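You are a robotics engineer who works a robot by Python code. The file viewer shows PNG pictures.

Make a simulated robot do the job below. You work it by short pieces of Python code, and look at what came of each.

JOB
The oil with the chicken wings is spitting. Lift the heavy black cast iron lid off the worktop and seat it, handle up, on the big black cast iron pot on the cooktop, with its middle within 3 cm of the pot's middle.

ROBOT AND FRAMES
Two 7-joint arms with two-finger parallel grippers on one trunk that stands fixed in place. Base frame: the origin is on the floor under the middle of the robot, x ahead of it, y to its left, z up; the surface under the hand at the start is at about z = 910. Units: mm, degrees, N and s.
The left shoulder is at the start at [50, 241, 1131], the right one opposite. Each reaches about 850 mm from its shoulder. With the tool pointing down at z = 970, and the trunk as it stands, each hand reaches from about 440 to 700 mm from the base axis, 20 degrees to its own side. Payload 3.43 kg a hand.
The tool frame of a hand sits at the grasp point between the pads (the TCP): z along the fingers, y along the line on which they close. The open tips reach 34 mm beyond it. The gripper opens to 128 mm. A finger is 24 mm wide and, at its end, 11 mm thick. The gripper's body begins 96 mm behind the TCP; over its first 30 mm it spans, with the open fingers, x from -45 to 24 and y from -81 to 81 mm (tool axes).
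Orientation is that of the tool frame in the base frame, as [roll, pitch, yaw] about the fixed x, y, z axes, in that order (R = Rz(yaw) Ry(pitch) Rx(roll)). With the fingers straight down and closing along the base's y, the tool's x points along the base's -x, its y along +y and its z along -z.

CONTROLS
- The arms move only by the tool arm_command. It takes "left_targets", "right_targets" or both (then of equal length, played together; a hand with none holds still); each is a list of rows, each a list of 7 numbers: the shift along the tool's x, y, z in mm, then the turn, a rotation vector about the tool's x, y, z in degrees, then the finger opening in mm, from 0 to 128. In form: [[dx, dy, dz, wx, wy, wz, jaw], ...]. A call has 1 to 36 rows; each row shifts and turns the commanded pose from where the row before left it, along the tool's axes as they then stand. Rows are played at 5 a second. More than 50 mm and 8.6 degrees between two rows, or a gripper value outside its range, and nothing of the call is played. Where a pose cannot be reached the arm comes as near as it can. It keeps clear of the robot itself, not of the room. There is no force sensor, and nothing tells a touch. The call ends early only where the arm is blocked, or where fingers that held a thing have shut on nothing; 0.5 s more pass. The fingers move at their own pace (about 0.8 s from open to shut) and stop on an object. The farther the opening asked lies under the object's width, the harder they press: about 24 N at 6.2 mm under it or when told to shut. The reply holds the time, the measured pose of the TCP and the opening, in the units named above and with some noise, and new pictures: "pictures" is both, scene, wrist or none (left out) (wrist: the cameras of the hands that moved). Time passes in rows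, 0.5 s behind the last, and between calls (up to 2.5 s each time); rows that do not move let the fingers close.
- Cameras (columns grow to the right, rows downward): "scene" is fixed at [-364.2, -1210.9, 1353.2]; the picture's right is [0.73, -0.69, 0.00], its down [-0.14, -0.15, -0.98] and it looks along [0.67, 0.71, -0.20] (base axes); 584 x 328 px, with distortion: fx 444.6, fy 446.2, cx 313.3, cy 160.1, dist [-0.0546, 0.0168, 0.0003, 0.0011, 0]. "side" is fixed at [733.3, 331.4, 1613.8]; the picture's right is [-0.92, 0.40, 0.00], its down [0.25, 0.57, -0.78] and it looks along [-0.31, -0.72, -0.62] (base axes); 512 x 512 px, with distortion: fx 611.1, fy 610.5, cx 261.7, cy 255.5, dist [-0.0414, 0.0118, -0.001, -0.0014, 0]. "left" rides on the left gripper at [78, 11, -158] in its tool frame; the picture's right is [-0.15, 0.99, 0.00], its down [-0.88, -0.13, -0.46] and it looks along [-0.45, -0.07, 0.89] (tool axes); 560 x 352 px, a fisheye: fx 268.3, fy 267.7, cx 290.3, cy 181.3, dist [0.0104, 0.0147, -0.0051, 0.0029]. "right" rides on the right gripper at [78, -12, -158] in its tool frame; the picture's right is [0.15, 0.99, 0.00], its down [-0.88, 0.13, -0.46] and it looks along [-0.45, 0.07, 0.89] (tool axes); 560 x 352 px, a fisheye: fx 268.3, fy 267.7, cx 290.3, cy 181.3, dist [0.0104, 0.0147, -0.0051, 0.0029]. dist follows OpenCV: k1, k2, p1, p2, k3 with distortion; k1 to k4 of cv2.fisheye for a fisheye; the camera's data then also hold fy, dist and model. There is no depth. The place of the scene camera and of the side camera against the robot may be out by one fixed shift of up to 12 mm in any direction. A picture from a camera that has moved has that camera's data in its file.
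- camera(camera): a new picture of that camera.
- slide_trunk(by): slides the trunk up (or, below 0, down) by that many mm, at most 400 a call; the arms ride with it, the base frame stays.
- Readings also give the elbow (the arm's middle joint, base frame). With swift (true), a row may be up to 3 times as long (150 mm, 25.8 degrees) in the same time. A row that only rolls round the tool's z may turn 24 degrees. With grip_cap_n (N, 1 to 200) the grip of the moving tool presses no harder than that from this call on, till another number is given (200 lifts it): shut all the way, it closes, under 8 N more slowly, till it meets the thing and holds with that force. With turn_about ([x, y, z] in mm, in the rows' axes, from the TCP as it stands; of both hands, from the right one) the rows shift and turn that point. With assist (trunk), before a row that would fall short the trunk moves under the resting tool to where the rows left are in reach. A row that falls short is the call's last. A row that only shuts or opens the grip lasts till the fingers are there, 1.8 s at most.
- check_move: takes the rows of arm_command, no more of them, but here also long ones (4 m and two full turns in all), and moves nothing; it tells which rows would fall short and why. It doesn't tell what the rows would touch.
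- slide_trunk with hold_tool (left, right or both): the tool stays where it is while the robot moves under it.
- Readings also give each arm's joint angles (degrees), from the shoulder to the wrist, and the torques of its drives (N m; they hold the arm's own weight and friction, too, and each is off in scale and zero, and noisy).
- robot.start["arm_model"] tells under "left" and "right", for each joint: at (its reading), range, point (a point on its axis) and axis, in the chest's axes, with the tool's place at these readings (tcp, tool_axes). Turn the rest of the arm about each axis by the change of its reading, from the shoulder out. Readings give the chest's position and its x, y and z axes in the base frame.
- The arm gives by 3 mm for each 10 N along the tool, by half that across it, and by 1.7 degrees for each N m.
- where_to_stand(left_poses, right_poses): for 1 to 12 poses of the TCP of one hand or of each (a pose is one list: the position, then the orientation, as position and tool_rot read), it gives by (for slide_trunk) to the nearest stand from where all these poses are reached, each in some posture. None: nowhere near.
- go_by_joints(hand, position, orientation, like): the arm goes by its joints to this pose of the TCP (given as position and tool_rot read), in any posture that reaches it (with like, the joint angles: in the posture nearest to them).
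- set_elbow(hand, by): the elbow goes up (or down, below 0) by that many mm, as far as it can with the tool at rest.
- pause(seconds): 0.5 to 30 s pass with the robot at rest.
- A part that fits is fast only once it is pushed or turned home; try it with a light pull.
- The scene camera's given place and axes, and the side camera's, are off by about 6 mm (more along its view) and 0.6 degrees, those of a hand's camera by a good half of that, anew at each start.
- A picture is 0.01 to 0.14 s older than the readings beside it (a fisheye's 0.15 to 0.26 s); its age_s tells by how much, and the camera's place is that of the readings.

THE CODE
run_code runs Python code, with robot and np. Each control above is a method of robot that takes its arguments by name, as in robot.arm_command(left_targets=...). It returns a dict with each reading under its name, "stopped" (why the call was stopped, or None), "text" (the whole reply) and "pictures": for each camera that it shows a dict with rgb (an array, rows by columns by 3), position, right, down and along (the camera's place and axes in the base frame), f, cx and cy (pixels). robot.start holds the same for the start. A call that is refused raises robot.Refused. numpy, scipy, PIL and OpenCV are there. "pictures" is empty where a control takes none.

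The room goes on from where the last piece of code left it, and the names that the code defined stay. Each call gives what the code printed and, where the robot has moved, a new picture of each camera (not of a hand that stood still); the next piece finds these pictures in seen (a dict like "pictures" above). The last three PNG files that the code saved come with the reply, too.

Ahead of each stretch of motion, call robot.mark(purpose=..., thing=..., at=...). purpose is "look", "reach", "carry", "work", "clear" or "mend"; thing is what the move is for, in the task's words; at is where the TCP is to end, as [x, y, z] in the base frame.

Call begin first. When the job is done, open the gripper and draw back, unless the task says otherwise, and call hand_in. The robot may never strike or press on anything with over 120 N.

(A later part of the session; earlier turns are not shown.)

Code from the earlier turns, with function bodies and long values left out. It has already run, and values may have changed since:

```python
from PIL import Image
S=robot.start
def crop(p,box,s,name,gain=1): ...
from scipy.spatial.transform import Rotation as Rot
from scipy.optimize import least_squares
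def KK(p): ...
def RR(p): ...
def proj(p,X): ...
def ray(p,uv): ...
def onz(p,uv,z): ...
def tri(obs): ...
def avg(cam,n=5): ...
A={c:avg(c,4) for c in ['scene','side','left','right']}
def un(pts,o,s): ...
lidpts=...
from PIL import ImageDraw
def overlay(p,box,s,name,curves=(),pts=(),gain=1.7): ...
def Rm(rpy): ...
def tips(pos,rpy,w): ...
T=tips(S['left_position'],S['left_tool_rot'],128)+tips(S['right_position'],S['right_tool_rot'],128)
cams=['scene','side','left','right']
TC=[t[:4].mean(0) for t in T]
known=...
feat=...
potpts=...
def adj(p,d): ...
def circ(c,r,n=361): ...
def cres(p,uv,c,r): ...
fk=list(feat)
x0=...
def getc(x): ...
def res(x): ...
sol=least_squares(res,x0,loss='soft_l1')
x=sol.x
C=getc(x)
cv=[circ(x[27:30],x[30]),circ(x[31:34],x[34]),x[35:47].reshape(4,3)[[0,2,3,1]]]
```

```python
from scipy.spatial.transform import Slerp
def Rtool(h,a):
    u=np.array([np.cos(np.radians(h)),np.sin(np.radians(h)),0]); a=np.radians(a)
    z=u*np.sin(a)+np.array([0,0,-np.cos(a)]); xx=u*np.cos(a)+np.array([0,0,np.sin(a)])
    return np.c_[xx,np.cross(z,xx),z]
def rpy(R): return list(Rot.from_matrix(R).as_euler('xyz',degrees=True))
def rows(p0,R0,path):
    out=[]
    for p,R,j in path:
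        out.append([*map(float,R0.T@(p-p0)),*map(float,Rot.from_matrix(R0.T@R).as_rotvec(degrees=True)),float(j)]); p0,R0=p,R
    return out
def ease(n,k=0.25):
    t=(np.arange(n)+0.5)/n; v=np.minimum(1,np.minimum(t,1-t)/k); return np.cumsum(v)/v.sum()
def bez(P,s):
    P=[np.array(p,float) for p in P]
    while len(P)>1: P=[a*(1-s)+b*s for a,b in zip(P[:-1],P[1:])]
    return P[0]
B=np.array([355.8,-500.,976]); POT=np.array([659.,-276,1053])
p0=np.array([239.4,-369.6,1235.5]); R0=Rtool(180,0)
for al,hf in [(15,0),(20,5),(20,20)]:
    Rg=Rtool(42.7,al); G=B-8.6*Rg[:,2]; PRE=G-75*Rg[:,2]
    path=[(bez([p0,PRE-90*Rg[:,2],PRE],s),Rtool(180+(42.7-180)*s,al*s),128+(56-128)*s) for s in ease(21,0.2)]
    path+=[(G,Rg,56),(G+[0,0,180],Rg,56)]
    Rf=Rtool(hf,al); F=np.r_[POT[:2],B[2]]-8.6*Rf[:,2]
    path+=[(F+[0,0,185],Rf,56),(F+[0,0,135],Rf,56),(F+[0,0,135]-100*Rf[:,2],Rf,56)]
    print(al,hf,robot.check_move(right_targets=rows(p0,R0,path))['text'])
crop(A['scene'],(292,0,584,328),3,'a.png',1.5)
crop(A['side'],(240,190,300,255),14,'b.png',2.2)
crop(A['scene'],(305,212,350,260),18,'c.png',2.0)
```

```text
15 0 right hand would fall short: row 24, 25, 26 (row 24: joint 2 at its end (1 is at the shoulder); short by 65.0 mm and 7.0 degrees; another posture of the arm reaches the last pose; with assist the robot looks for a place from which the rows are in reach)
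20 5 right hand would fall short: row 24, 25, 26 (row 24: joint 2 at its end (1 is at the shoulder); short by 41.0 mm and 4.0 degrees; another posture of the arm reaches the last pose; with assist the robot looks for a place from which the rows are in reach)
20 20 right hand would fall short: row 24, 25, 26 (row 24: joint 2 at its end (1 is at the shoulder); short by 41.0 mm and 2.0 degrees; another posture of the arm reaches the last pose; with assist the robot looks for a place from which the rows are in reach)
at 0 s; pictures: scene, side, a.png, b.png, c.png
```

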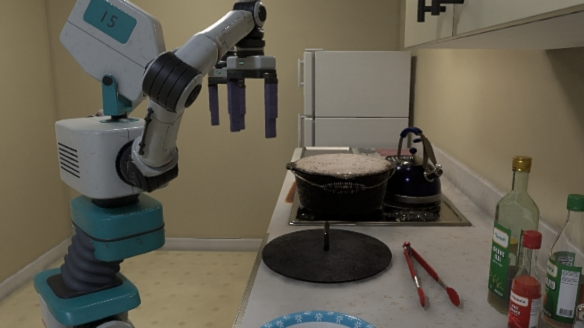

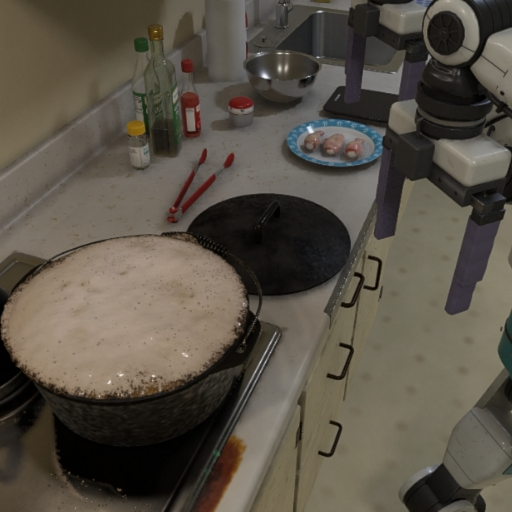

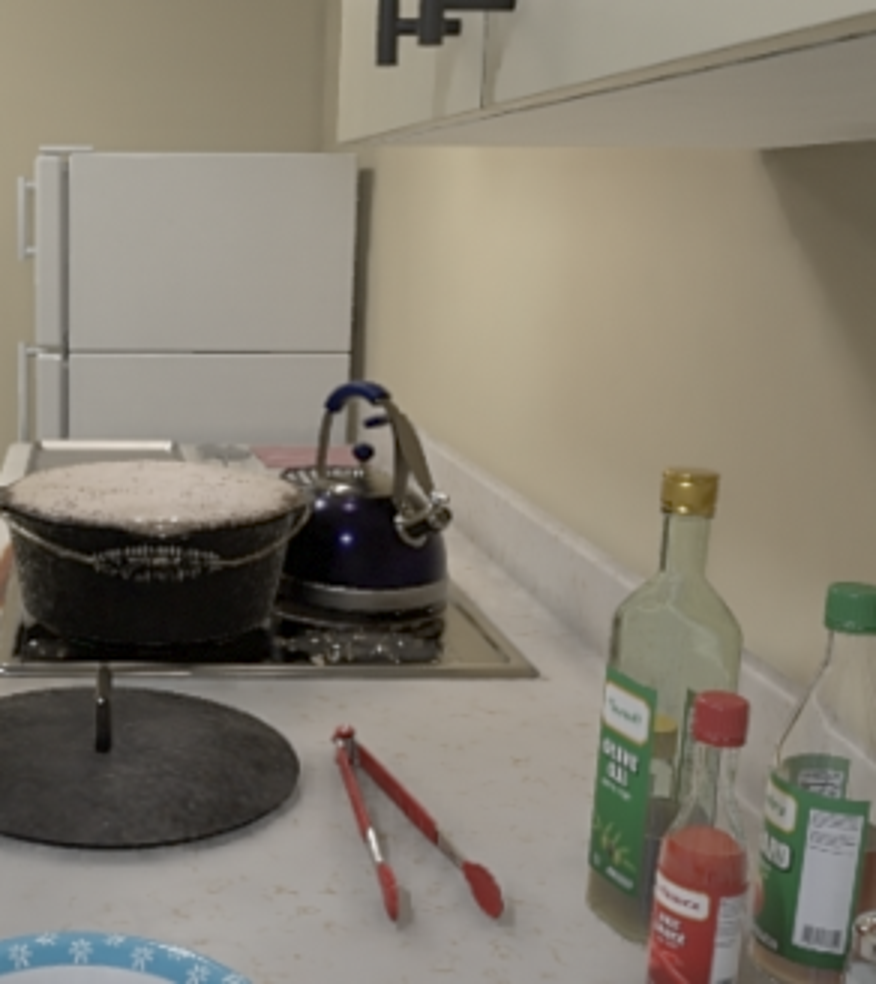

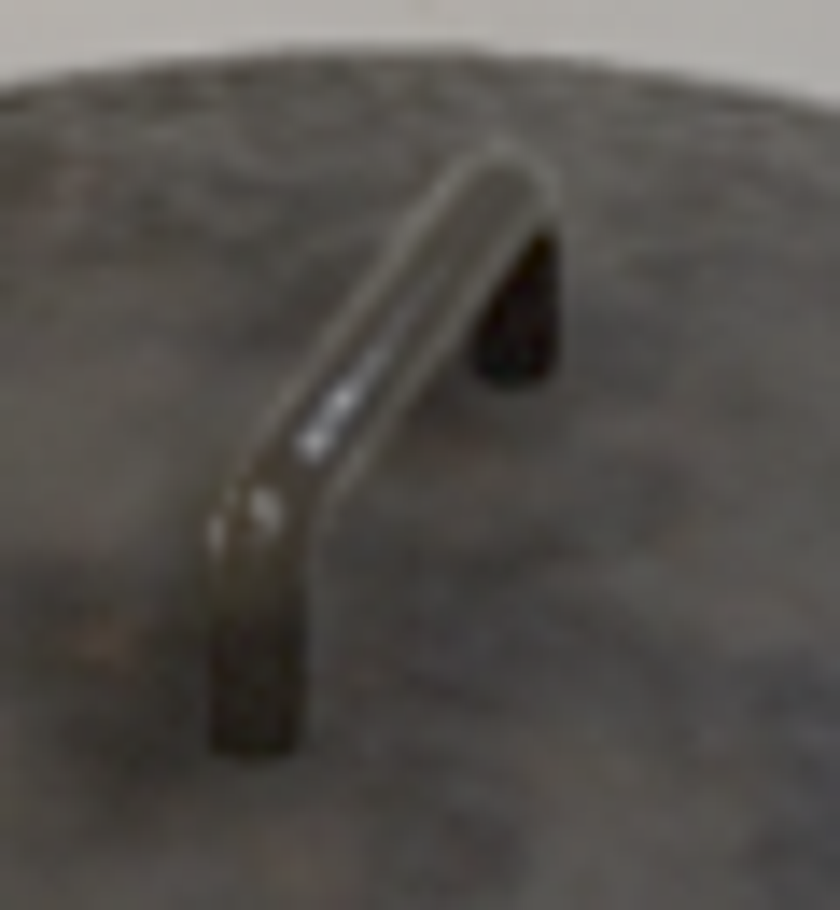

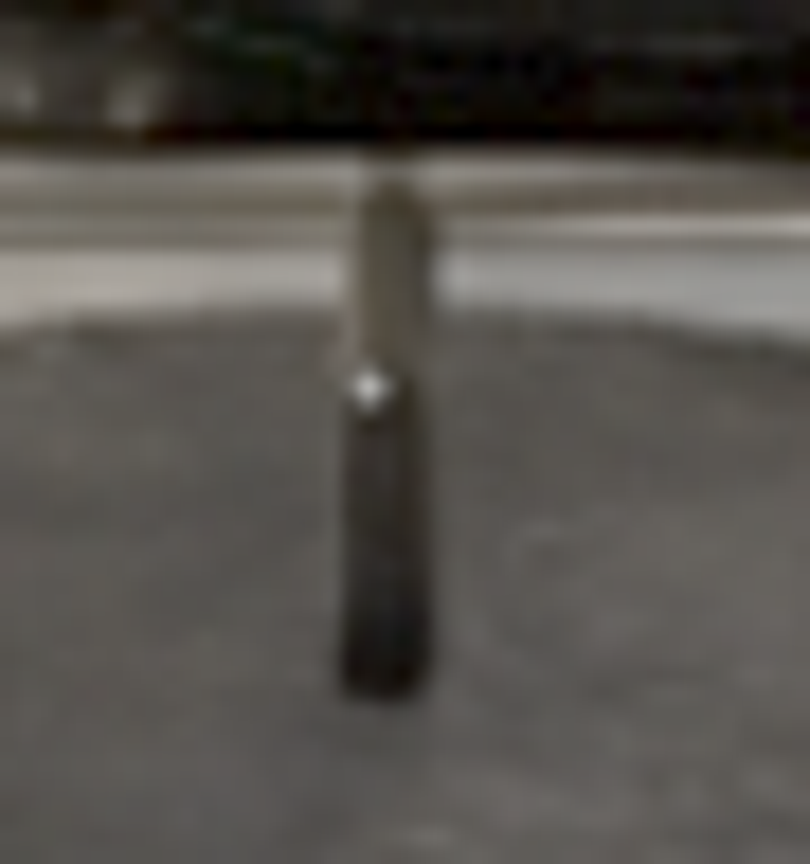

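```python
M=S['arm_model']['right']; CH=np.array([0,0,1131.])
lo,hi=np.array(M['range']).T
def fkin(q,ch=CH):
    R=np.eye(3); t=np.zeros(3); pts=[]; axs=[]
    for i in range(7):
        a=np.array(M['axis'][i]); a/=np.linalg.norm(a); p=np.array(M['point'][i])
        pts.append(R@p+t+ch); axs.append(R@a)
        Ri=Rot.from_rotvec(a*np.radians(q[i]-M['at'][i])).as_matrix()
        t=t+R@(p-Ri@p); R=R@Ri
    return R@np.array(M['tcp'])+t+ch, R@np.array(M['tool_axes']).T, np.array(pts), np.array(axs)
def ik(p,R,q0,fix=None,ch=CH):
    def f(q):
        a,b,_,_=fkin(q,ch); r=np.r_[a-p,3*Rot.from_matrix(R.T@b).as_rotvec(degrees=True),0.003*(q-q0)]
        return np.r_[r,q[fix[0]]-fix[1]] if fix else r
    s=least_squares(f,np.clip(q0,lo+1,hi-1),bounds=(lo,hi)); return s.x,np.abs(s.fun[:6]).max()
qs=np.array(M['at'])
Rg=Rtool(42.7,20); G=B-8.6*Rg[:,2]; PRE=G-100*Rg[:,2]
for j2 in (30,45,55,65,75,82,88):
    q,e=ik(PRE,Rg,np.array([100,j2,-60,70,0,90,0.]),(1,j2))
    tr=np.array([fkin(qs+(q-qs)*s)[0] for s in np.linspace(0,1,7)])
    print(j2,q,round(e,2),'elbow',fkin(q)[2][3],'wrist',fkin(q)[2][5]); print(tr.round().tolist())
for hf in (0,20,42.7):
  Rf=Rtool(hf,20); F=np.r_[POT[:2],B[2]]-8.6*Rf[:,2]
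  for j2 in (0,10,20):
    q,e=ik(F+[0,0,185],Rf,np.array([110,j2,-60,40,0,90,0.]),(1,j2)); print(hf,j2,q,round(e,2),fkin(q)[2][3])
```

```text
30 [121.3  92.7 -85.6  90.9 -75.8 115.  -37.6] 9.86 elbow [  53.9 -551.8 1135. ] wrist [ 296.7 -581.  1309.9]
[[240.0, -369.0, 1236.0], [229.0, -434.0, 1221.0], [227.0, -483.0, 1188.0], [241.0, -512.0, 1148.0], [268.0, -524.0, 1112.0], [304.0, -525.0, 1089.0], [338.0, -526.0, 1084.0]]
45 [126.3  93.6 -89.9  91.9 -76.  114.9 -37.4] 8.34 elbow [  50.3 -551.8 1131.1] wrist [ 291.2 -580.8 1308.6]
[[240.0, -369.0, 1236.0], [227.0, -435.0, 1221.0], [224.0, -484.0, 1187.0], [237.0, -513.0, 1145.0], [265.0, -524.0, 1109.0], [301.0, -525.0, 1087.0], [336.0, -526.0, 1083.0]]
55 [126.5  94.4 -89.9  92.7 -76.  114.4 -37.4] 6.79 elbow [  46.8 -551.8 1128.5] wrist [ 287.  -580.6 1307. ]
[[240.0, -369.0, 1236.0], [227.0, -435.0, 1221.0], [224.0, -484.0, 1187.0], [236.0, -513.0, 1146.0], [264.0, -524.0, 1110.0], [300.0, -525.0, 1087.0], [334.0, -526.0, 1082.0]]
65 [126.8  95.2 -89.9  93.5 -76.1 114.  -37.3] 5.23 elbow [  43.4 -551.7 1125.9] wrist [ 282.9 -580.5 1305.4]
[[240.0, -369.0, 1236.0], [227.0, -435.0, 1221.0], [223.0, -484.0, 1187.0], [235.0, -513.0, 1146.0], [262.0, -524.0, 1110.0], [298.0, -525.0, 1087.0], [333.0, -526.0, 1081.0]]
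75 [127.   96.  -89.9  94.4 -76.1 113.5 -37.3] 3.65 elbow [  39.9 -551.5 1123.3] wrist [ 278.7 -580.3 1303.8]
[[240.0, -369.0, 1236.0], [227.0, -434.0, 1221.0], [222.0, -483.0, 1188.0], [234.0, -512.0, 1147.0], [261.0, -524.0, 1110.0], [296.0, -526.0, 1087.0], [332.0, -526.0, 1080.0]]
82 [127.2  96.6 -89.9  94.9 -76.1 113.2 -37.2] 2.54 elbow [  37.5 -551.4 1121.4] wrist [ 275.7 -580.2 1302.6]
[[240.0, -369.0, 1236.0], [227.0, -434.0, 1221.0], [222.0, -483.0, 1188.0], [233.0, -512.0, 1147.0], [260.0, -524.0, 1110.0], [295.0, -526.0, 1087.0], [331.0, -525.0, 1080.0]]
88 [127.3  97.1 -89.9  95.4 -76.1 112.9 -37.2] 1.58 elbow [  35.4 -551.3 1119.8] wrist [ 273.2 -580.1 1301.5]
[[240.0, -369.0, 1236.0], [227.0, -434.0, 1221.0], [222.0, -483.0, 1188.0], [233.0, -512.0, 1147.0], [259.0, -524.0, 1110.0], [294.0, -526.0, 1086.0], [330.0, -525.0, 1079.0]]
0 0 [ 116.9    3.8 -147.     2.   -33.5   99.    -2.8] 11.26 [ 334.1 -251.1 1256.5]
0 10 [ 132.    14.  -147.    38.3  -36.2   80.9    8.1] 1.15 [ 286.7 -305.3 1321.8]
0 20 [ 127.1   20.  -123.7   39.9  -58.6   85.7   13.9] 0.0 [ 293.7 -331.5 1301.2]
20 0 [ 116.8    6.5 -147.     2.   -27.3   99.4  -23.6] 7.63 [ 333.7 -265.4 1255.3]
20 10 [ 129.3   14.9 -147.    31.9  -29.5   84.3  -16.1] 1.84 [ 294.8 -310.2 1309.4]
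20 20 [ 126.5   20.  -127.6   34.9  -48.4   86.1  -10.9] 0.0 [ 295.7 -332.3 1297.8]
42.7 0 [ 116.3    8.9 -147.     2.   -21.4  100.8  -46.5] 1.53 [ 333.6 -278.5 1252.3]
42.7 10 [ 117.8   10.2 -147.     5.8  -21.2   99.1  -45.9] 0.56 [ 329.4 -285.2 1259.5]
42.7 20 [115.5  18.1 -90.1  19.3 -76.2  99.1 -37.4] 1.71 [ 321.7 -318.6 1260.2]
at 0 s; pictures: none, as the robot has not moved
```

```python
def carry(al,hf,n=22):
    out=[]
    for s in np.linspace(0,1,n+1)[1:]:
        b=bez([B+[0,0,30],B+[0,0,150],B+[0,0,215],np.r_[(B[:2]+POT[:2])/2,B[2]+195],np.r_[POT[:2],B[2]+178]],s)
        R=Rtool(42.7+(hf-42.7)*min(1,s*1.4),al); out.append((b-8.6*R[:,2],R,0))
    return out
for al in (20,):
  Rg=Rtool(42.7,al); G=B-8.6*Rg[:,2]; PRE=G-65*Rg[:,2]
  for j1 in (120,135,150):
    q,e=ik(PRE,Rg,np.array([j1,90,-90,90,-70,100,-30.]),(0,j1))
    print('j1',j1,q,round(e,2),fkin(q)[2][3])
    print(np.array([fkin(qs+(q-qs)*s)[0] for s in np.linspace(0,1,7)]).round().tolist())
    print(np.array([fkin(qs+(q-qs)*s)[2][5] for s in np.linspace(0,1,7)]).round().tolist())
    for i,(p,R,j) in enumerate([(G,Rg,0)]+carry(al,0)):
        q,e=ik(p,R,q)
        if i%3==0 or i==22: print('  ',p,q,round(e,2),fkin(q)[2][3])
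```

```text
j1 120 [120.  100.1 -89.3  99.7 -76.1 105.4 -37.6] 0.0 [  20.  -549.9 1113.9]
[[240.0, -369.0, 1236.0], [231.0, -431.0, 1217.0], [230.0, -479.0, 1182.0], [241.0, -508.0, 1139.0], [266.0, -521.0, 1097.0], [300.0, -521.0, 1064.0], [337.0, -517.0, 1045.0]]
[[239.0, -369.0, 1472.0], [205.0, -450.0, 1451.0], [184.0, -516.0, 1411.0], [184.0, -562.0, 1362.0], [205.0, -585.0, 1316.0], [239.0, -586.0, 1283.0], [278.0, -572.0, 1267.0]]
   [ 353.6 -502.   984.1] [115.9 102.2 -97.2 104.3 -77.9  93.4 -37.8] 0.0 [   9.9 -548.4 1108.6]
   [ 354.8 -500.6 1073.1] [122.   95.8 -87.7 100.6 -76.6 106.2 -24.5] 0.0 [  39.9 -551.6 1125.5]
   [ 363.8 -493.5 1118.7] [125.1  90.1 -84.2  98.  -77.4 111.1 -12.9] 0.0 [  64.9 -551.2 1143.9]
   [ 386.  -476.5 1150.3] [126.7  83.1 -83.1  95.5 -78.8 112.5  -1.1] 0.0 [  94.2 -546.6 1166.8]
   [ 424.5 -447.6 1168.7] [126.4  74.6 -83.9  92.6 -80.8 110.7  11.1] 0.0 [ 130.4 -534.8 1192.8]
   [ 479.5 -406.5 1175.4] [124.4  63.6 -85.9  87.1 -83.6 107.   22.9] 0.0 [ 177.7 -510.  1220. ]
   [ 549.1 -355.  1173.1] [120.8  49.9 -87.6  75.3 -85.9 102.   26. ] 0.0 [ 234.3 -465.4 1241.7]
   [ 628.6 -296.3 1165.2] [116.8  32.  -89.1  53.7 -88.   97.   21.8] 0.0 [ 294.  -388.5 1254.6]
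   [ 656.1 -276.  1162.1] [115.6  24.  -89.6  41.9 -88.6  95.6  18. ] 0.0 [ 312.8 -349.1 1256.8]
j1 135 [ 135.   100.3 -101.7   99.7  -78.1  108.   -36.9] 0.0 [  27.3 -549.6 1102.3]
[[240.0, -369.0, 1236.0], [225.0, -437.0, 1217.0], [220.0, -487.0, 1178.0], [232.0, -515.0, 1131.0], [260.0, -524.0, 1087.0], [299.0, -521.0, 1058.0], [337.0, -517.0, 1045.0]]
[[239.0, -369.0, 1472.0], [197.0, -457.0, 1450.0], [172.0, -527.0, 1406.0], [172.0, -574.0, 1351.0], [197.0, -594.0, 1304.0], [237.0, -591.0, 1275.0], [278.0, -572.0, 1267.0]]
   [ 353.6 -502.   984.1] [ 131.2  102.9 -109.3  104.3  -80.5   96.8  -37.2] 0.0 [  16.  -547.5 1092.3]
   [ 354.8 -500.6 1073.1] [ 136.8   95.9 -101.1  100.6  -77.8  107.7  -24.1] 0.0 [  44.3 -551.5 1119.2]
   [ 363.8 -493.5 1118.7] [139.3  90.1 -98.3  98.  -77.4 111.1 -12.9] 0.0 [  65.  -551.2 1143.8]
   [ 386.  -476.5 1150.3] [139.9  83.1 -97.8  95.5 -77.5 110.9  -1.5] 0.0 [  88.7 -546.6 1172.7]
   [ 424.5 -447.6 1168.7] [138.4  74.6 -98.7  92.6 -77.9 107.5  10.4] 0.0 [ 119.8 -534.7 1205. ]
   [ 479.5 -406.5 1175.4] [ 134.8   63.4 -100.3   87.1  -78.9  102.2   22.2] 0.0 [ 163.7 -509.4 1238.8]
   [ 549.1 -355.  1173.1] [ 129.    49.5 -101.1   75.3  -79.    96.5   25.2] 0.0 [ 220.5 -464.1 1264.2]
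   [ 628.6 -296.3 1165.2] [ 122.1   31.6 -101.1   53.7  -78.9   92.4   21.3] 0.0 [ 284.4 -386.9 1273.6]
   [ 656.1 -276.  1162.1] [ 119.6   23.7 -101.    41.9  -78.9   91.8   17.6] 0.0 [ 305.7 -347.8 1271.6]
j1 150 [ 150.   101.2 -113.9   99.7  -80.4  111.   -36.3] 0.0 [  35.8 -548.8 1090.1]
[[240.0, -369.0, 1236.0], [219.0, -443.0, 1217.0], [210.0, -495.0, 1174.0], [222.0, -522.0, 1122.0], [255.0, -527.0, 1078.0], [297.0, -521.0, 1052.0], [337.0, -517.0, 1045.0]]
[[239.0, -369.0, 1472.0], [189.0, -463.0, 1450.0], [158.0, -538.0, 1400.0], [159.0, -585.0, 1341.0], [190.0, -602.0, 1292.0], [235.0, -595.0, 1267.0], [278.0, -572.0, 1267.0]]
   [ 353.6 -502.   984.1] [ 146.6  104.7 -121.   104.3  -83.5  101.   -36.6] 0.0 [  24.6 -545.4 1073.4]
   [ 354.8 -500.6 1073.1] [ 151.6   96.4 -114.4  100.6  -79.   109.4  -23.8] 0.0 [  49.4 -551.2 1112.3]
   [ 363.8 -493.5 1118.7] [ 153.4   90.1 -112.4   98.   -77.4  111.1  -12.9] 0.0 [  65.  -551.2 1143.8]
   [ 386.  -476.5 1150.3] [ 153.1   82.7 -112.4   95.5  -76.1  109.2   -1.9] 0.0 [  83.1 -546.3 1179.1]
   [ 424.5 -447.6 1168.7] [ 150.2   73.6 -113.4   92.6  -75.   104.1    9.6] 0.0 [ 109.1 -533.4 1218.2]
   [ 479.5 -406.5 1175.4] [ 144.8   61.9 -114.4   87.1  -74.1   97.4   21. ] 0.0 [ 150.2 -506.1 1258.5]
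   [ 549.1 -355.  1173.1] [ 136.7   47.9 -113.9   75.3  -72.2   91.2   23.9] 0.0 [ 207.8 -458.9 1286.6]
   [ 628.6 -296.3 1165.2] [ 127.    30.3 -112.5   53.7  -70.2   88.    20.1] 0.0 [ 275.7 -381.8 1291.6]
   [ 656.1 -276.  1162.1] [ 123.3   22.7 -111.9   41.9  -69.5   88.3   16.6] 0.0 [ 299.3 -343.7 1285.5]
at 0 s; pictures: none, as the robot has not moved
```

```python
Rg=Rtool(42.7,20); G=B-8.6*Rg[:,2]; PRE=G-70*Rg[:,2]
q,e=ik(PRE,Rg,np.array([130,100,-97,99,-77,107,-37.]),(0,130))
robot.mark(purpose='reach',thing='black cast iron lid',at=[float(v) for v in G])
r=robot.go_by_joints(hand='right',position=[float(v) for v in PRE],orientation=[float(v) for v in rpy(Rg)],like=[float(v) for v in q])
print(r['text']); print(PRE,rpy(Rg))
```

```text
clock: 3.8
left_position: [367.3, -69.1, 1213.1]
left_tool_rot: [-179.9, 0.0, -179.8]
left_width: 128.0
left_joint angles: [133.1, -4.4, -86.7, 61.6, -50.5, 108.3, -106.0]
left_joint torques: [12.29, 3.8, 5.63, -2.7, 0.0, -0.07, 0.03]
left_elbow: [275.9, 200.5, 1341.8]
right_position: [336.2, -518.5, 1049.3]
right_tool_rot: [179.9, -19.7, 42.8]
right_width: 127.8
right_joint angles: [122.6, 99.7, -90.8, 99.4, -76.5, 106.5, -37.5]
right_joint torques: [2.7, -5.97, 5.76, 0.47, 0.24, -0.42, 0.0]
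right_elbow: [20.5, -548.8, 1114.0]
trunk travel left (down, up): [-303.0, 98.0]
chest position: [-0.3, -0.4, 1131.2]
chest axes: [[1.0, 0.0, 0.0], [0.0, 1.0, 0.0], [0.0, 0.0, 1.0]]
[ 336.  -518.2 1049.9] [np.float64(180.0), np.float64(-19.99999999999999), np.float64(42.7)]
at 4 s; pictures: scene, right, side
```

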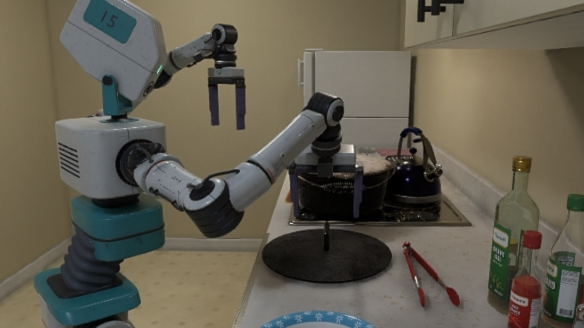

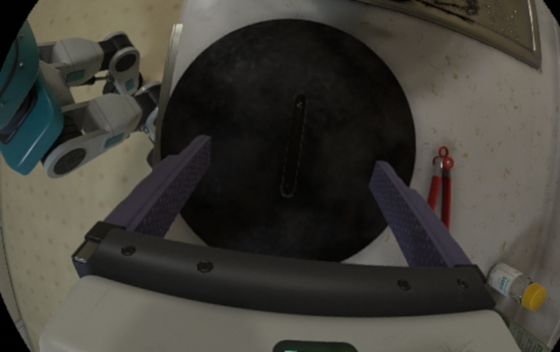

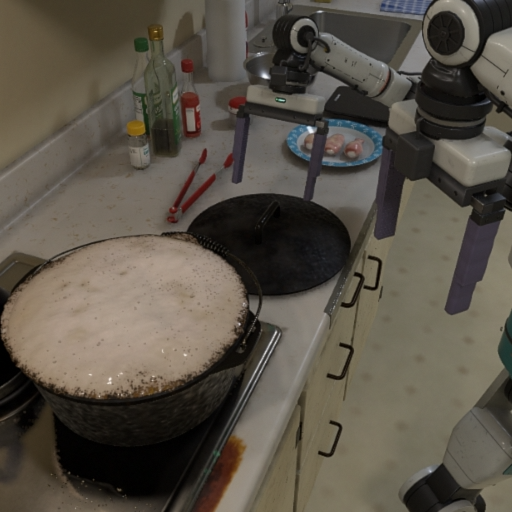

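```python
A2={c:avg(c,4) for c in ['scene','side','right']}
def fixcam(p,c):
    q=dict(C[c]); q['rgb']=p['rgb']; return q
def wr(p):
    d=x[18:24].copy(); d[:3]=RR(p).T@RR(A['right'])@d[:3]; return adj(p,d)
T2=tips(r['right_position'],r['right_tool_rot'],128)
overlay(wr(A2['right']),(140,5,440,285),4,'a.png',cv+T2,[B],gain=2.2)
overlay(fixcam(A2['side'],'side'),(180,130,360,300),6,'b.png',cv+T2,[B])
overlay(fixcam(A2['scene'],'scene'),(255,160,400,290),7,'c.png',cv+T2,[B])
path=[(G,Rg,40),(G+[0,0,30],Rg,0)]+carry(20,0)
path+=[(path[-1][0]-[0,0,45],path[-1][1],0)]
print(robot.check_move(right_targets=rows(PRE,Rg,path))['text'])
```

```text
every row is in reach
at 4 s; pictures: scene, side, a.png, b.png, c.png
```

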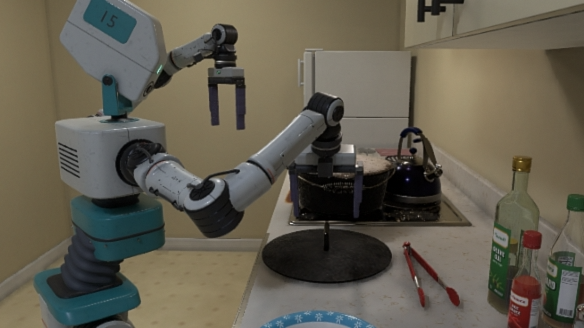

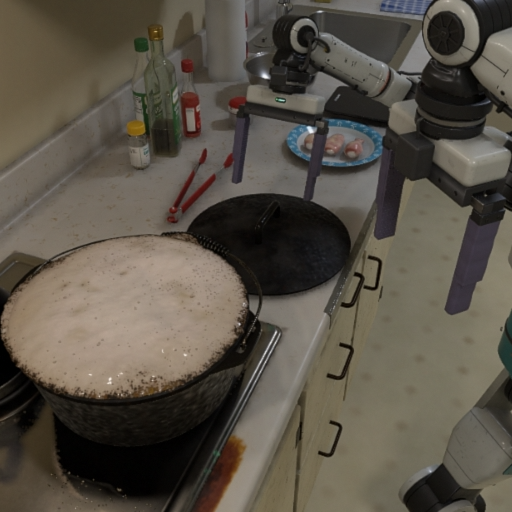

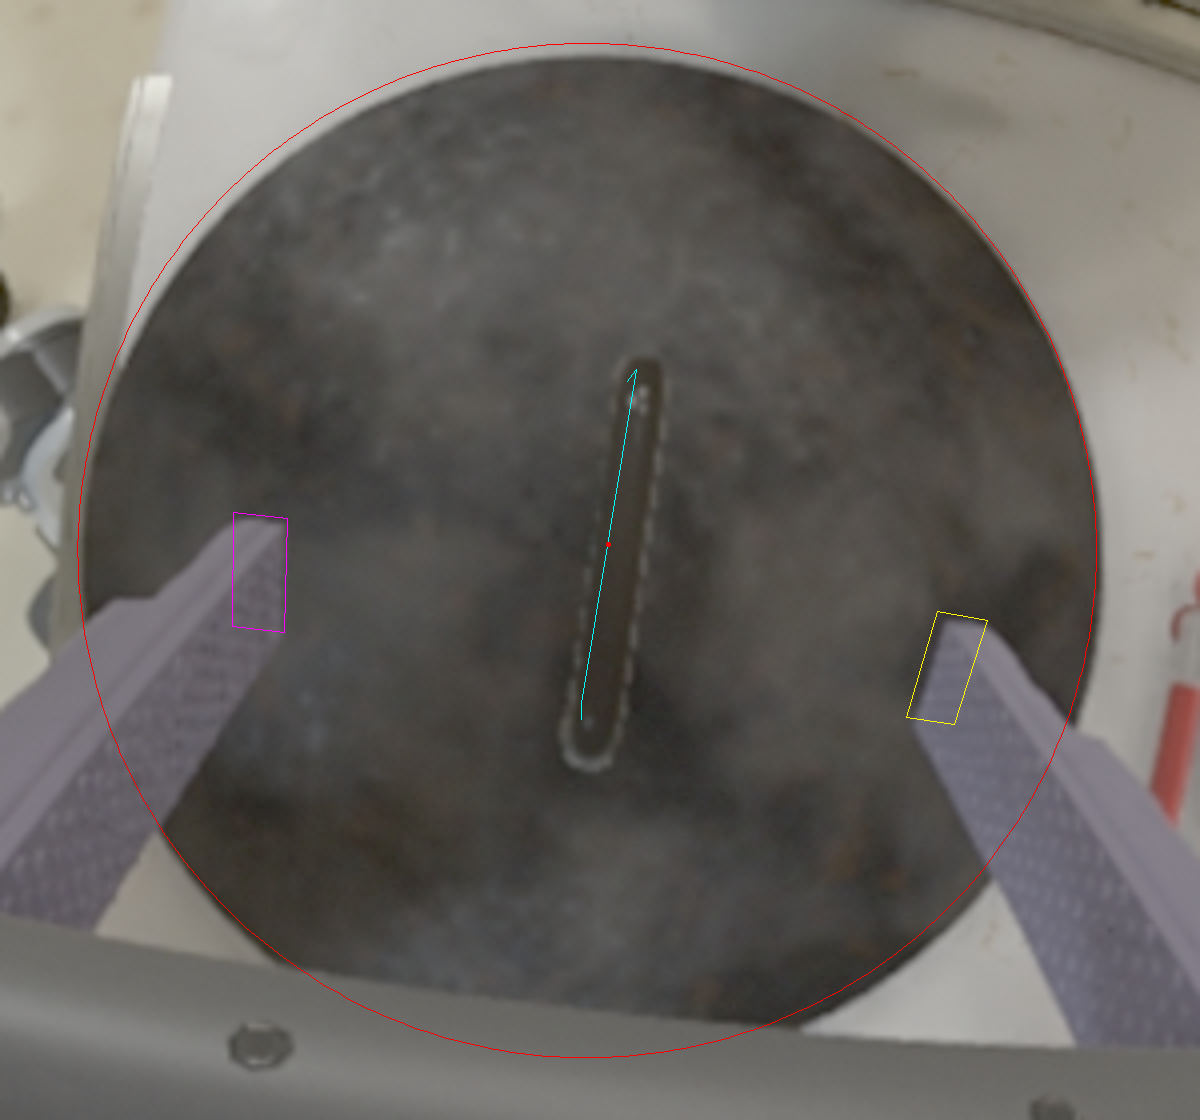

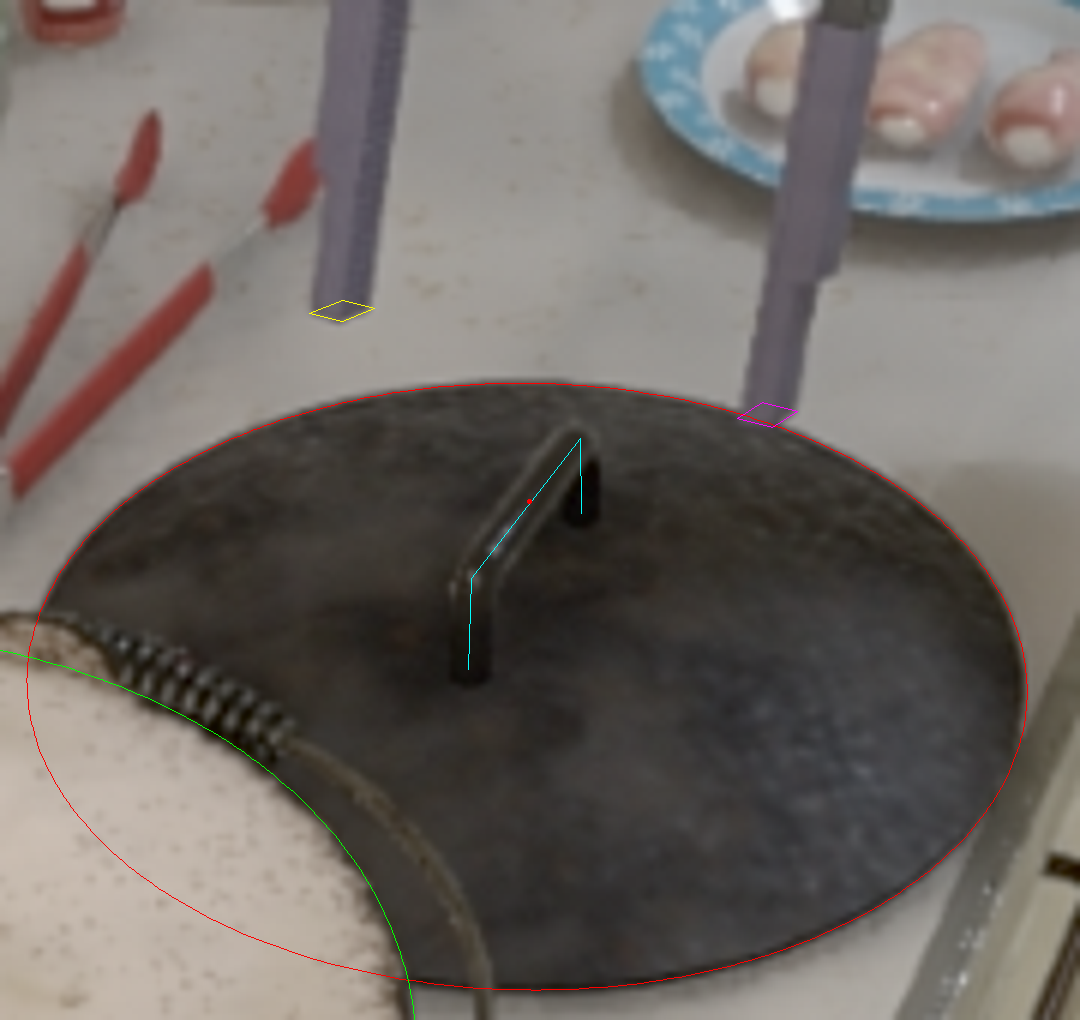

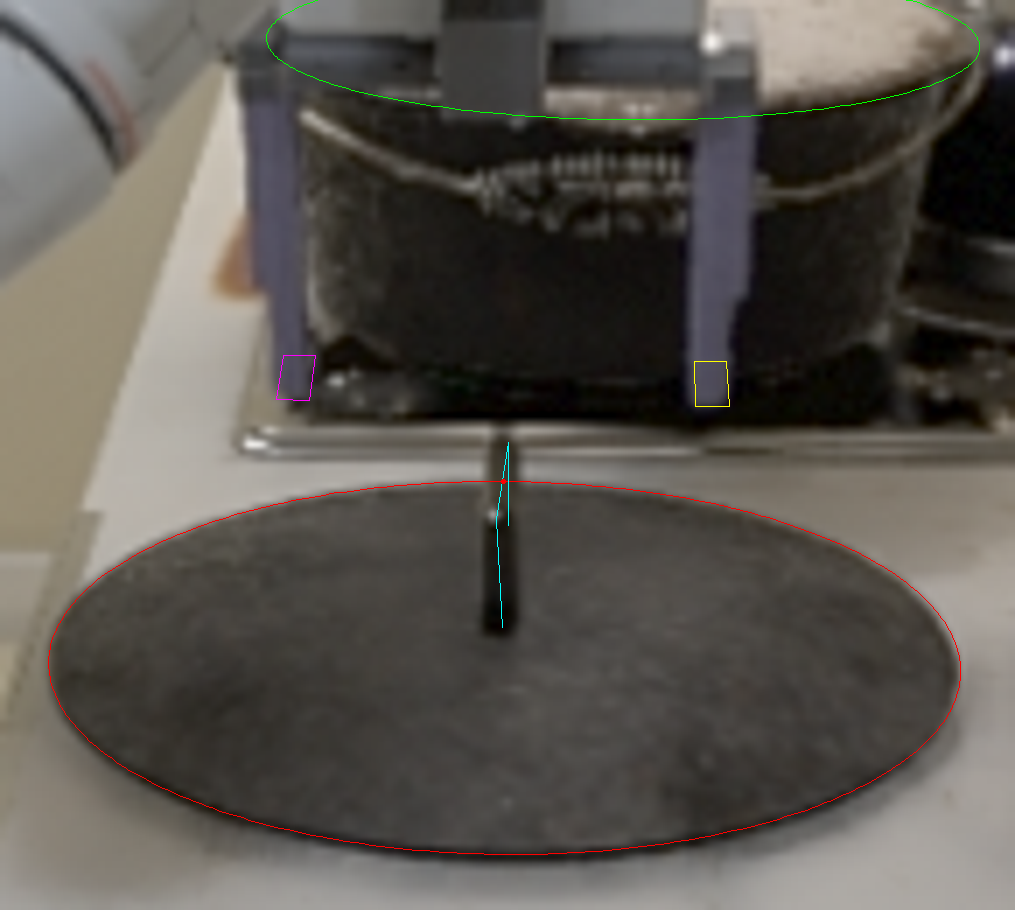

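```python
lid2=un([(600,57),(450,76),(300,150),(190,258),(118,380),(84,560),(200,890),(270,957),(820,1018),(960,918),(1088,690),(1103,560),(1070,380),(980,225),(860,124),(730,72)],(140,5),4)
fw=[(T2[1][0],un((286,523),(140,5),4)),(T2[1][1],un((284,636),(140,5),4)),(T2[0][0],un((946,620),(140,5),4)),(T2[0][1],un((914,724),(140,5),4))]
known2=[('side',T2[0][:4].mean(0),un((343,311),(180,130),6)),('side',T2[1][:4].mean(0),un((769,415),(180,130),6)),('scene',T2[0][:4].mean(0),un((709,383),(255,160),7)),('scene',T2[1][:4].mean(0),un((290,378),(255,160),7))]
def wr(p,xx=None):
    d=(x if xx is None else xx)[18:24].copy(); d[:3]=RR(p).T@RR(A['right'])@d[:3]; return adj(p,d)
def res2(xx):
    r_=list(res(xx)); W=wr(A2['right'],xx); Cc=getc(xx)
    r_+=list(cres(W,lid2,xx[27:30],xx[30])/0.7)
    for X,u in fw: r_+=list((proj(W,X)[0]-u)/1.0)
    for c,X,u in known2: r_+=list((proj(Cc[c],X)[0]-u)/0.6)
    return np.array(r_)
sol=least_squares(res2,x,loss='soft_l1'); x=sol.x; C=getc(x)
print(x[:24].reshape(4,6).round(2),x[24:27]); print('lid',x[27:31],'pot',x[31:35],sol.fun.std())
for j,k in enumerate(fk): print(k,x[35+3*j:38+3*j])
W=wr(A2['right'])
e=onz(W,un([(645,354),(587,772)],(140,5),4),972); print(e,e.mean(0),np.degrees(np.arctan2(*(e[0]-e[1])[[1,0]])))
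cv=[circ(x[27:30],x[30]),circ(x[31:34],x[34]),x[35:47].reshape(4,3)[[0,2,3,1]]]
overlay(fixcam(A2['side'],'side'),(240,190,300,255),14,'b.png',cv,[np.r_[x[27:29],z] for z in (940,970,975,980,985)],gain=2.2)
overlay(W,(140,5,440,285),4,'a.png',cv+T2,[np.r_[x[27:29],976]],gain=2.2)
```

```text
[[-3.2 -2.1  1.3  0.1  0.1 -0.4]
 [ 2.2  4.2 -1.5  0.2  0.1 -0. ]
 [ 0.7 -3.3 -0.7  0.1 -0.   0.1]
 [-1.3 -1.5 -1.9 -0.1  0.   0.1]] [-1.   1.8 -0.3]
lid [ 355.2 -503.5  916.4  156.9] pot [ 659.4 -277.3 1050.1  160.9] 0.7774677413718952
nf [ 322.2 -534.9  941.4]
ff [ 388.4 -472.9  941.8]
nt [ 327.  -527.4  976. ]
ft [ 386.5 -474.7  974. ]
hob [ 435.8 -281.4  912. ]
tong [ 502.1 -630.7  930. ]
bail [ 547.2 -148.5 1053.9]
spout [ 534.  -403.6 1050.1]
[[ 391.4 -468.7  972. ]
 [ 318.  -536.9  972. ]] [ 354.7 -502.8  972. ] 42.93068394632757
at 4 s; pictures: b.png, a.png
```

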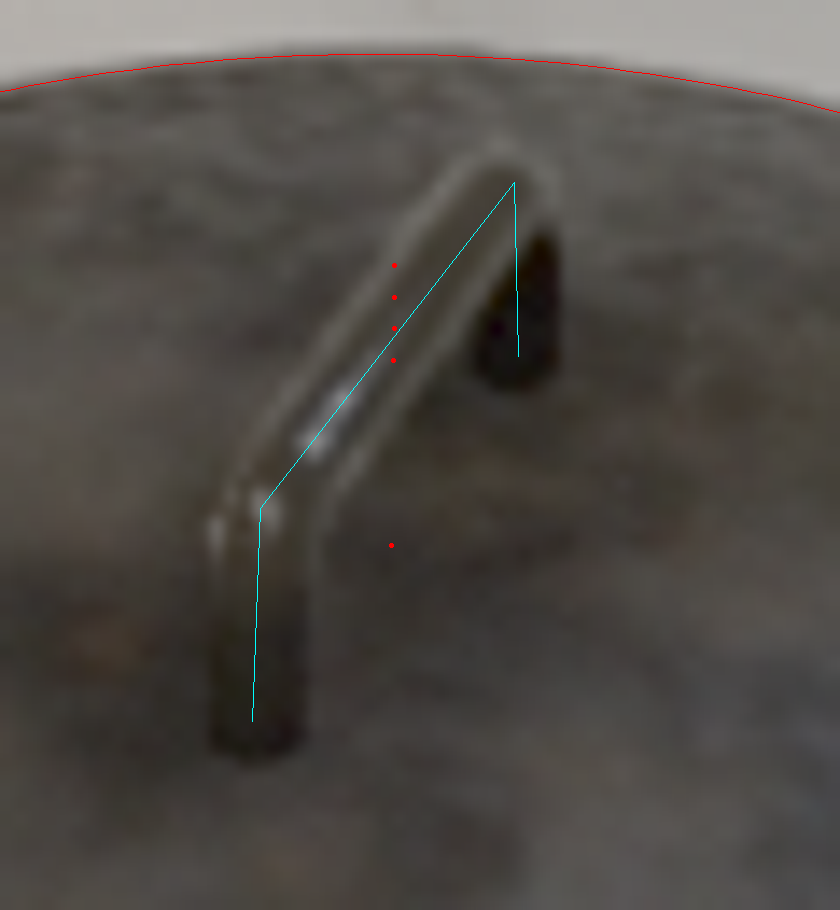

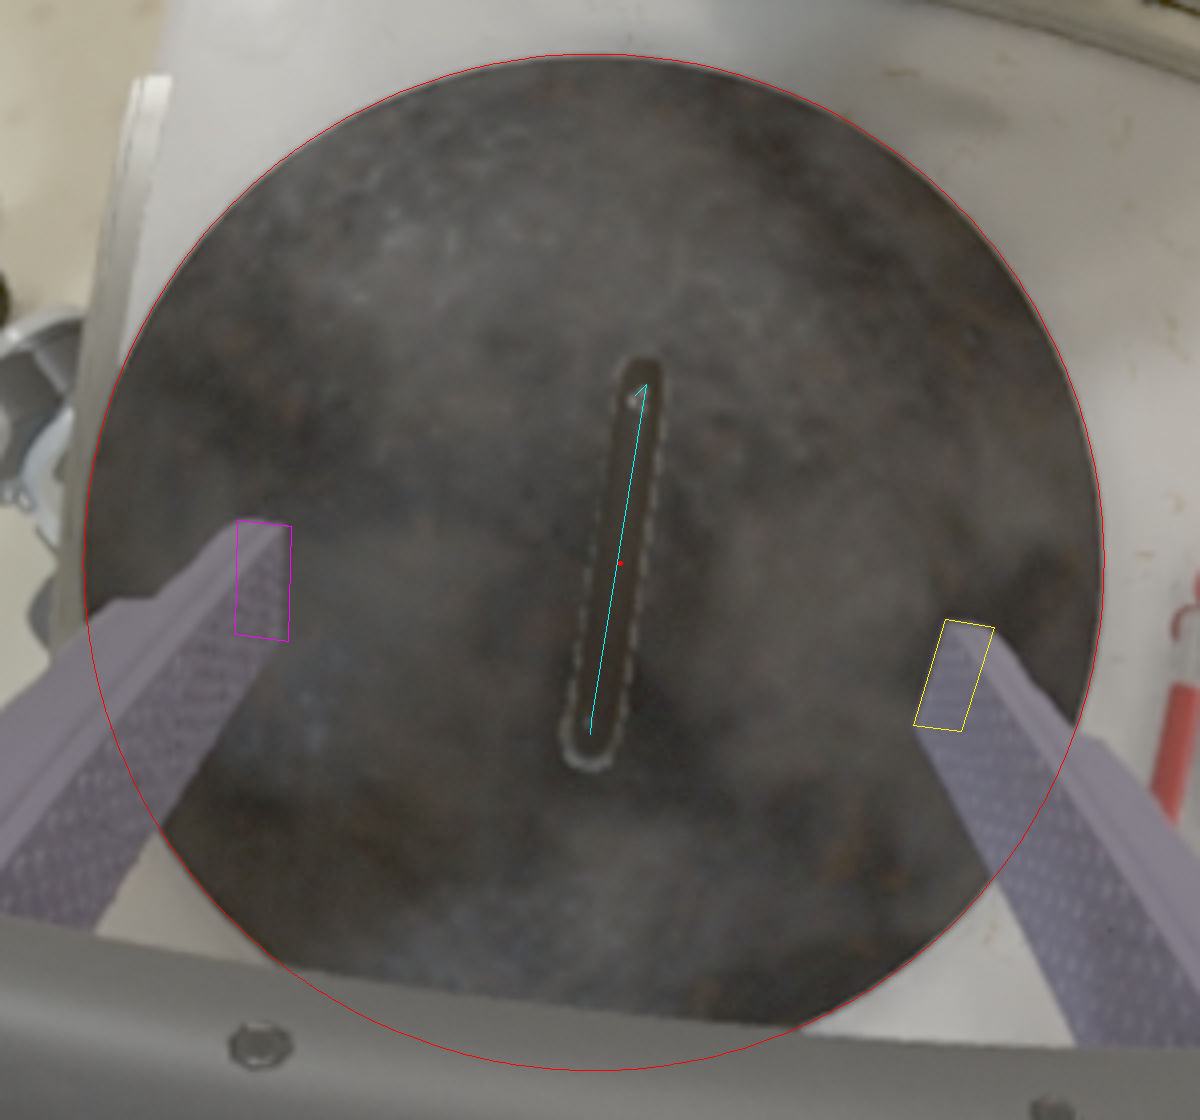

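```python
B=np.array([354.8,-503.1,974.]); Rg0=Rg; Rg=Rtool(42.8,20); G=B-9.8*Rg[:,2]
robot.mark(purpose='reach',thing='handle of the black cast iron lid',at=[float(v) for v in G])
path=[(PRE+(G-PRE)*s,Rg,128+(36-128)*min(1,(i+1)/5)) for i,s in enumerate(ease(7,0.35))]+[(G,Rg,36),(G,Rg,0)]
r=robot.arm_command(right_targets=rows(PRE,Rg0,path)); print(r['text'],G)
rG=r
```

```text
clock: 6.3
left_position: [367.1, -69.0, 1213.2]
left_tool_rot: [-179.9, 0.0, -179.8]
left_width: 128.0
left_joint angles: [133.1, -4.4, -86.7, 61.6, -50.5, 108.3, -106.0]
left_joint torques: [11.9, 4.22, 5.58, -2.71, -0.02, -0.07, 0.05]
left_elbow: [275.9, 200.5, 1341.8]
right_position: [352.2, -505.7, 981.1]
right_tool_rot: [180.0, -20.1, 43.4]
right_width: 12.9
right_joint angles: [115.9, 102.5, -97.5, 103.7, -77.8, 93.3, -39.5]
right_joint torques: [3.52, -5.26, 6.18, -1.02, -0.28, -0.85, 0.2]
right_elbow: [8.7, -546.2, 1104.6]
right joints allow a turn about the tool's z of: [210.0, -130.0]
trunk travel left (down, up): [-303.0, 98.0]
chest position: [-0.4, -0.2, 1131.2]
chest axes: [[1.0, 0.0, 0.0002], [0.0, 1.0, -0.0002], [-0.0002, 0.0002, 1.0]] [ 352.3 -505.4  983.2]
at 6 s; pictures: scene, right, side
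```

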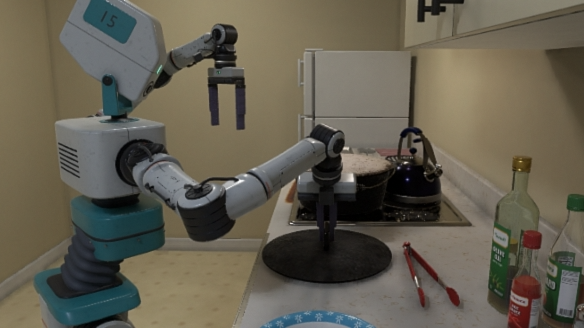

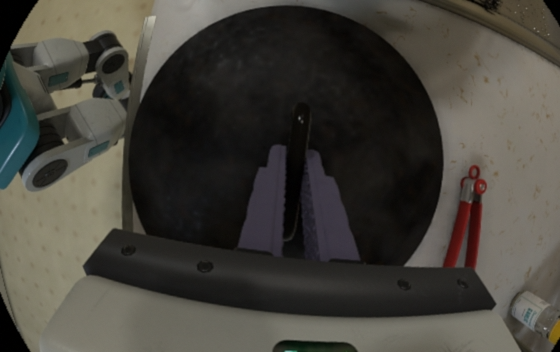

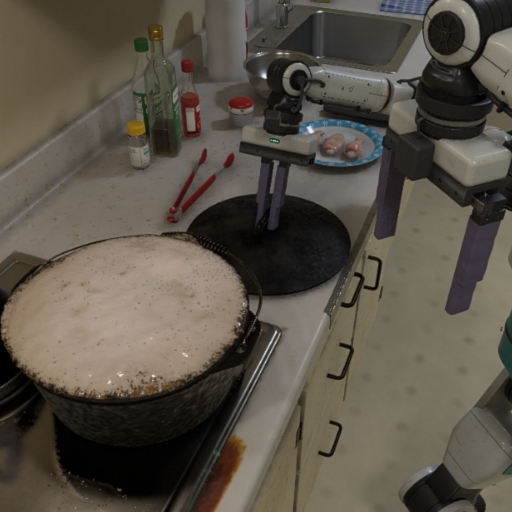

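```python
W0=seen['right']
robot.mark(purpose='carry',thing='black cast iron lid',at=[656.,-277.,1122.])
L=G+[0,0,30]
path=[(G+(L-G)*s,Rg,0) for s in ease(6,0.45)]
r=robot.arm_command(right_targets=rows(G,Rg,path),pictures='wrist'); print(r['text'],L)
W1=r['pictures']['right']
def sbs(ps,box,s,name,gain=2.2):
    ims=[]
    for p in ps:
        a=((p['rgb']/255.)**(1/gain)*255).astype(np.uint8); im=Image.fromarray(a).crop(box); ims.append(np.array(im.resize((im.width*s,im.height*s),Image.BICUBIC)))
    Image.fromarray(np.hstack(ims)).save(name)
r2=robot.camera(camera='right'); W2=r2['pictures']['right']; print(r2['text'])
sbs([W0,W1,W2],(250,0,350,270),4,'a.png')
```

```text
clock: 7.9
left_position: [367.4, -69.2, 1213.8]
left_tool_rot: [-180.0, 0.0, -179.8]
left_width: 128.0
left_joint angles: [133.1, -4.5, -86.7, 61.5, -50.5, 108.3, -106.0]
left_joint torques: [11.43, 4.82, 5.66, -2.45, -0.02, -0.11, 0.04]
left_elbow: [275.9, 200.5, 1341.8]
right_position: [353.7, -505.2, 1005.4]
right_tool_rot: [-180.0, -19.8, 42.7]
right_width: 12.9
right_joint angles: [116.5, 100.7, -93.9, 102.7, -77.1, 97.2, -37.2]
right_joint torques: [9.04, -7.46, 12.17, -0.2, 1.25, -2.0, 0.04]
right_elbow: [16.7, -547.8, 1113.3]
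right joints allow a turn about the tool's z of: [210.0, -130.0]
trunk travel left (down, up): [-303.0, 98.0]
chest position: [0.6, -0.4, 1130.9]
chest axes: [[1.0, 0.0, -0.0009], [0.0, 1.0, 0.0014], [0.0009, -0.0014, 1.0]] [ 352.3 -505.4 1013.2]
taken
at 8 s; pictures: scene, right, side, a.png
```

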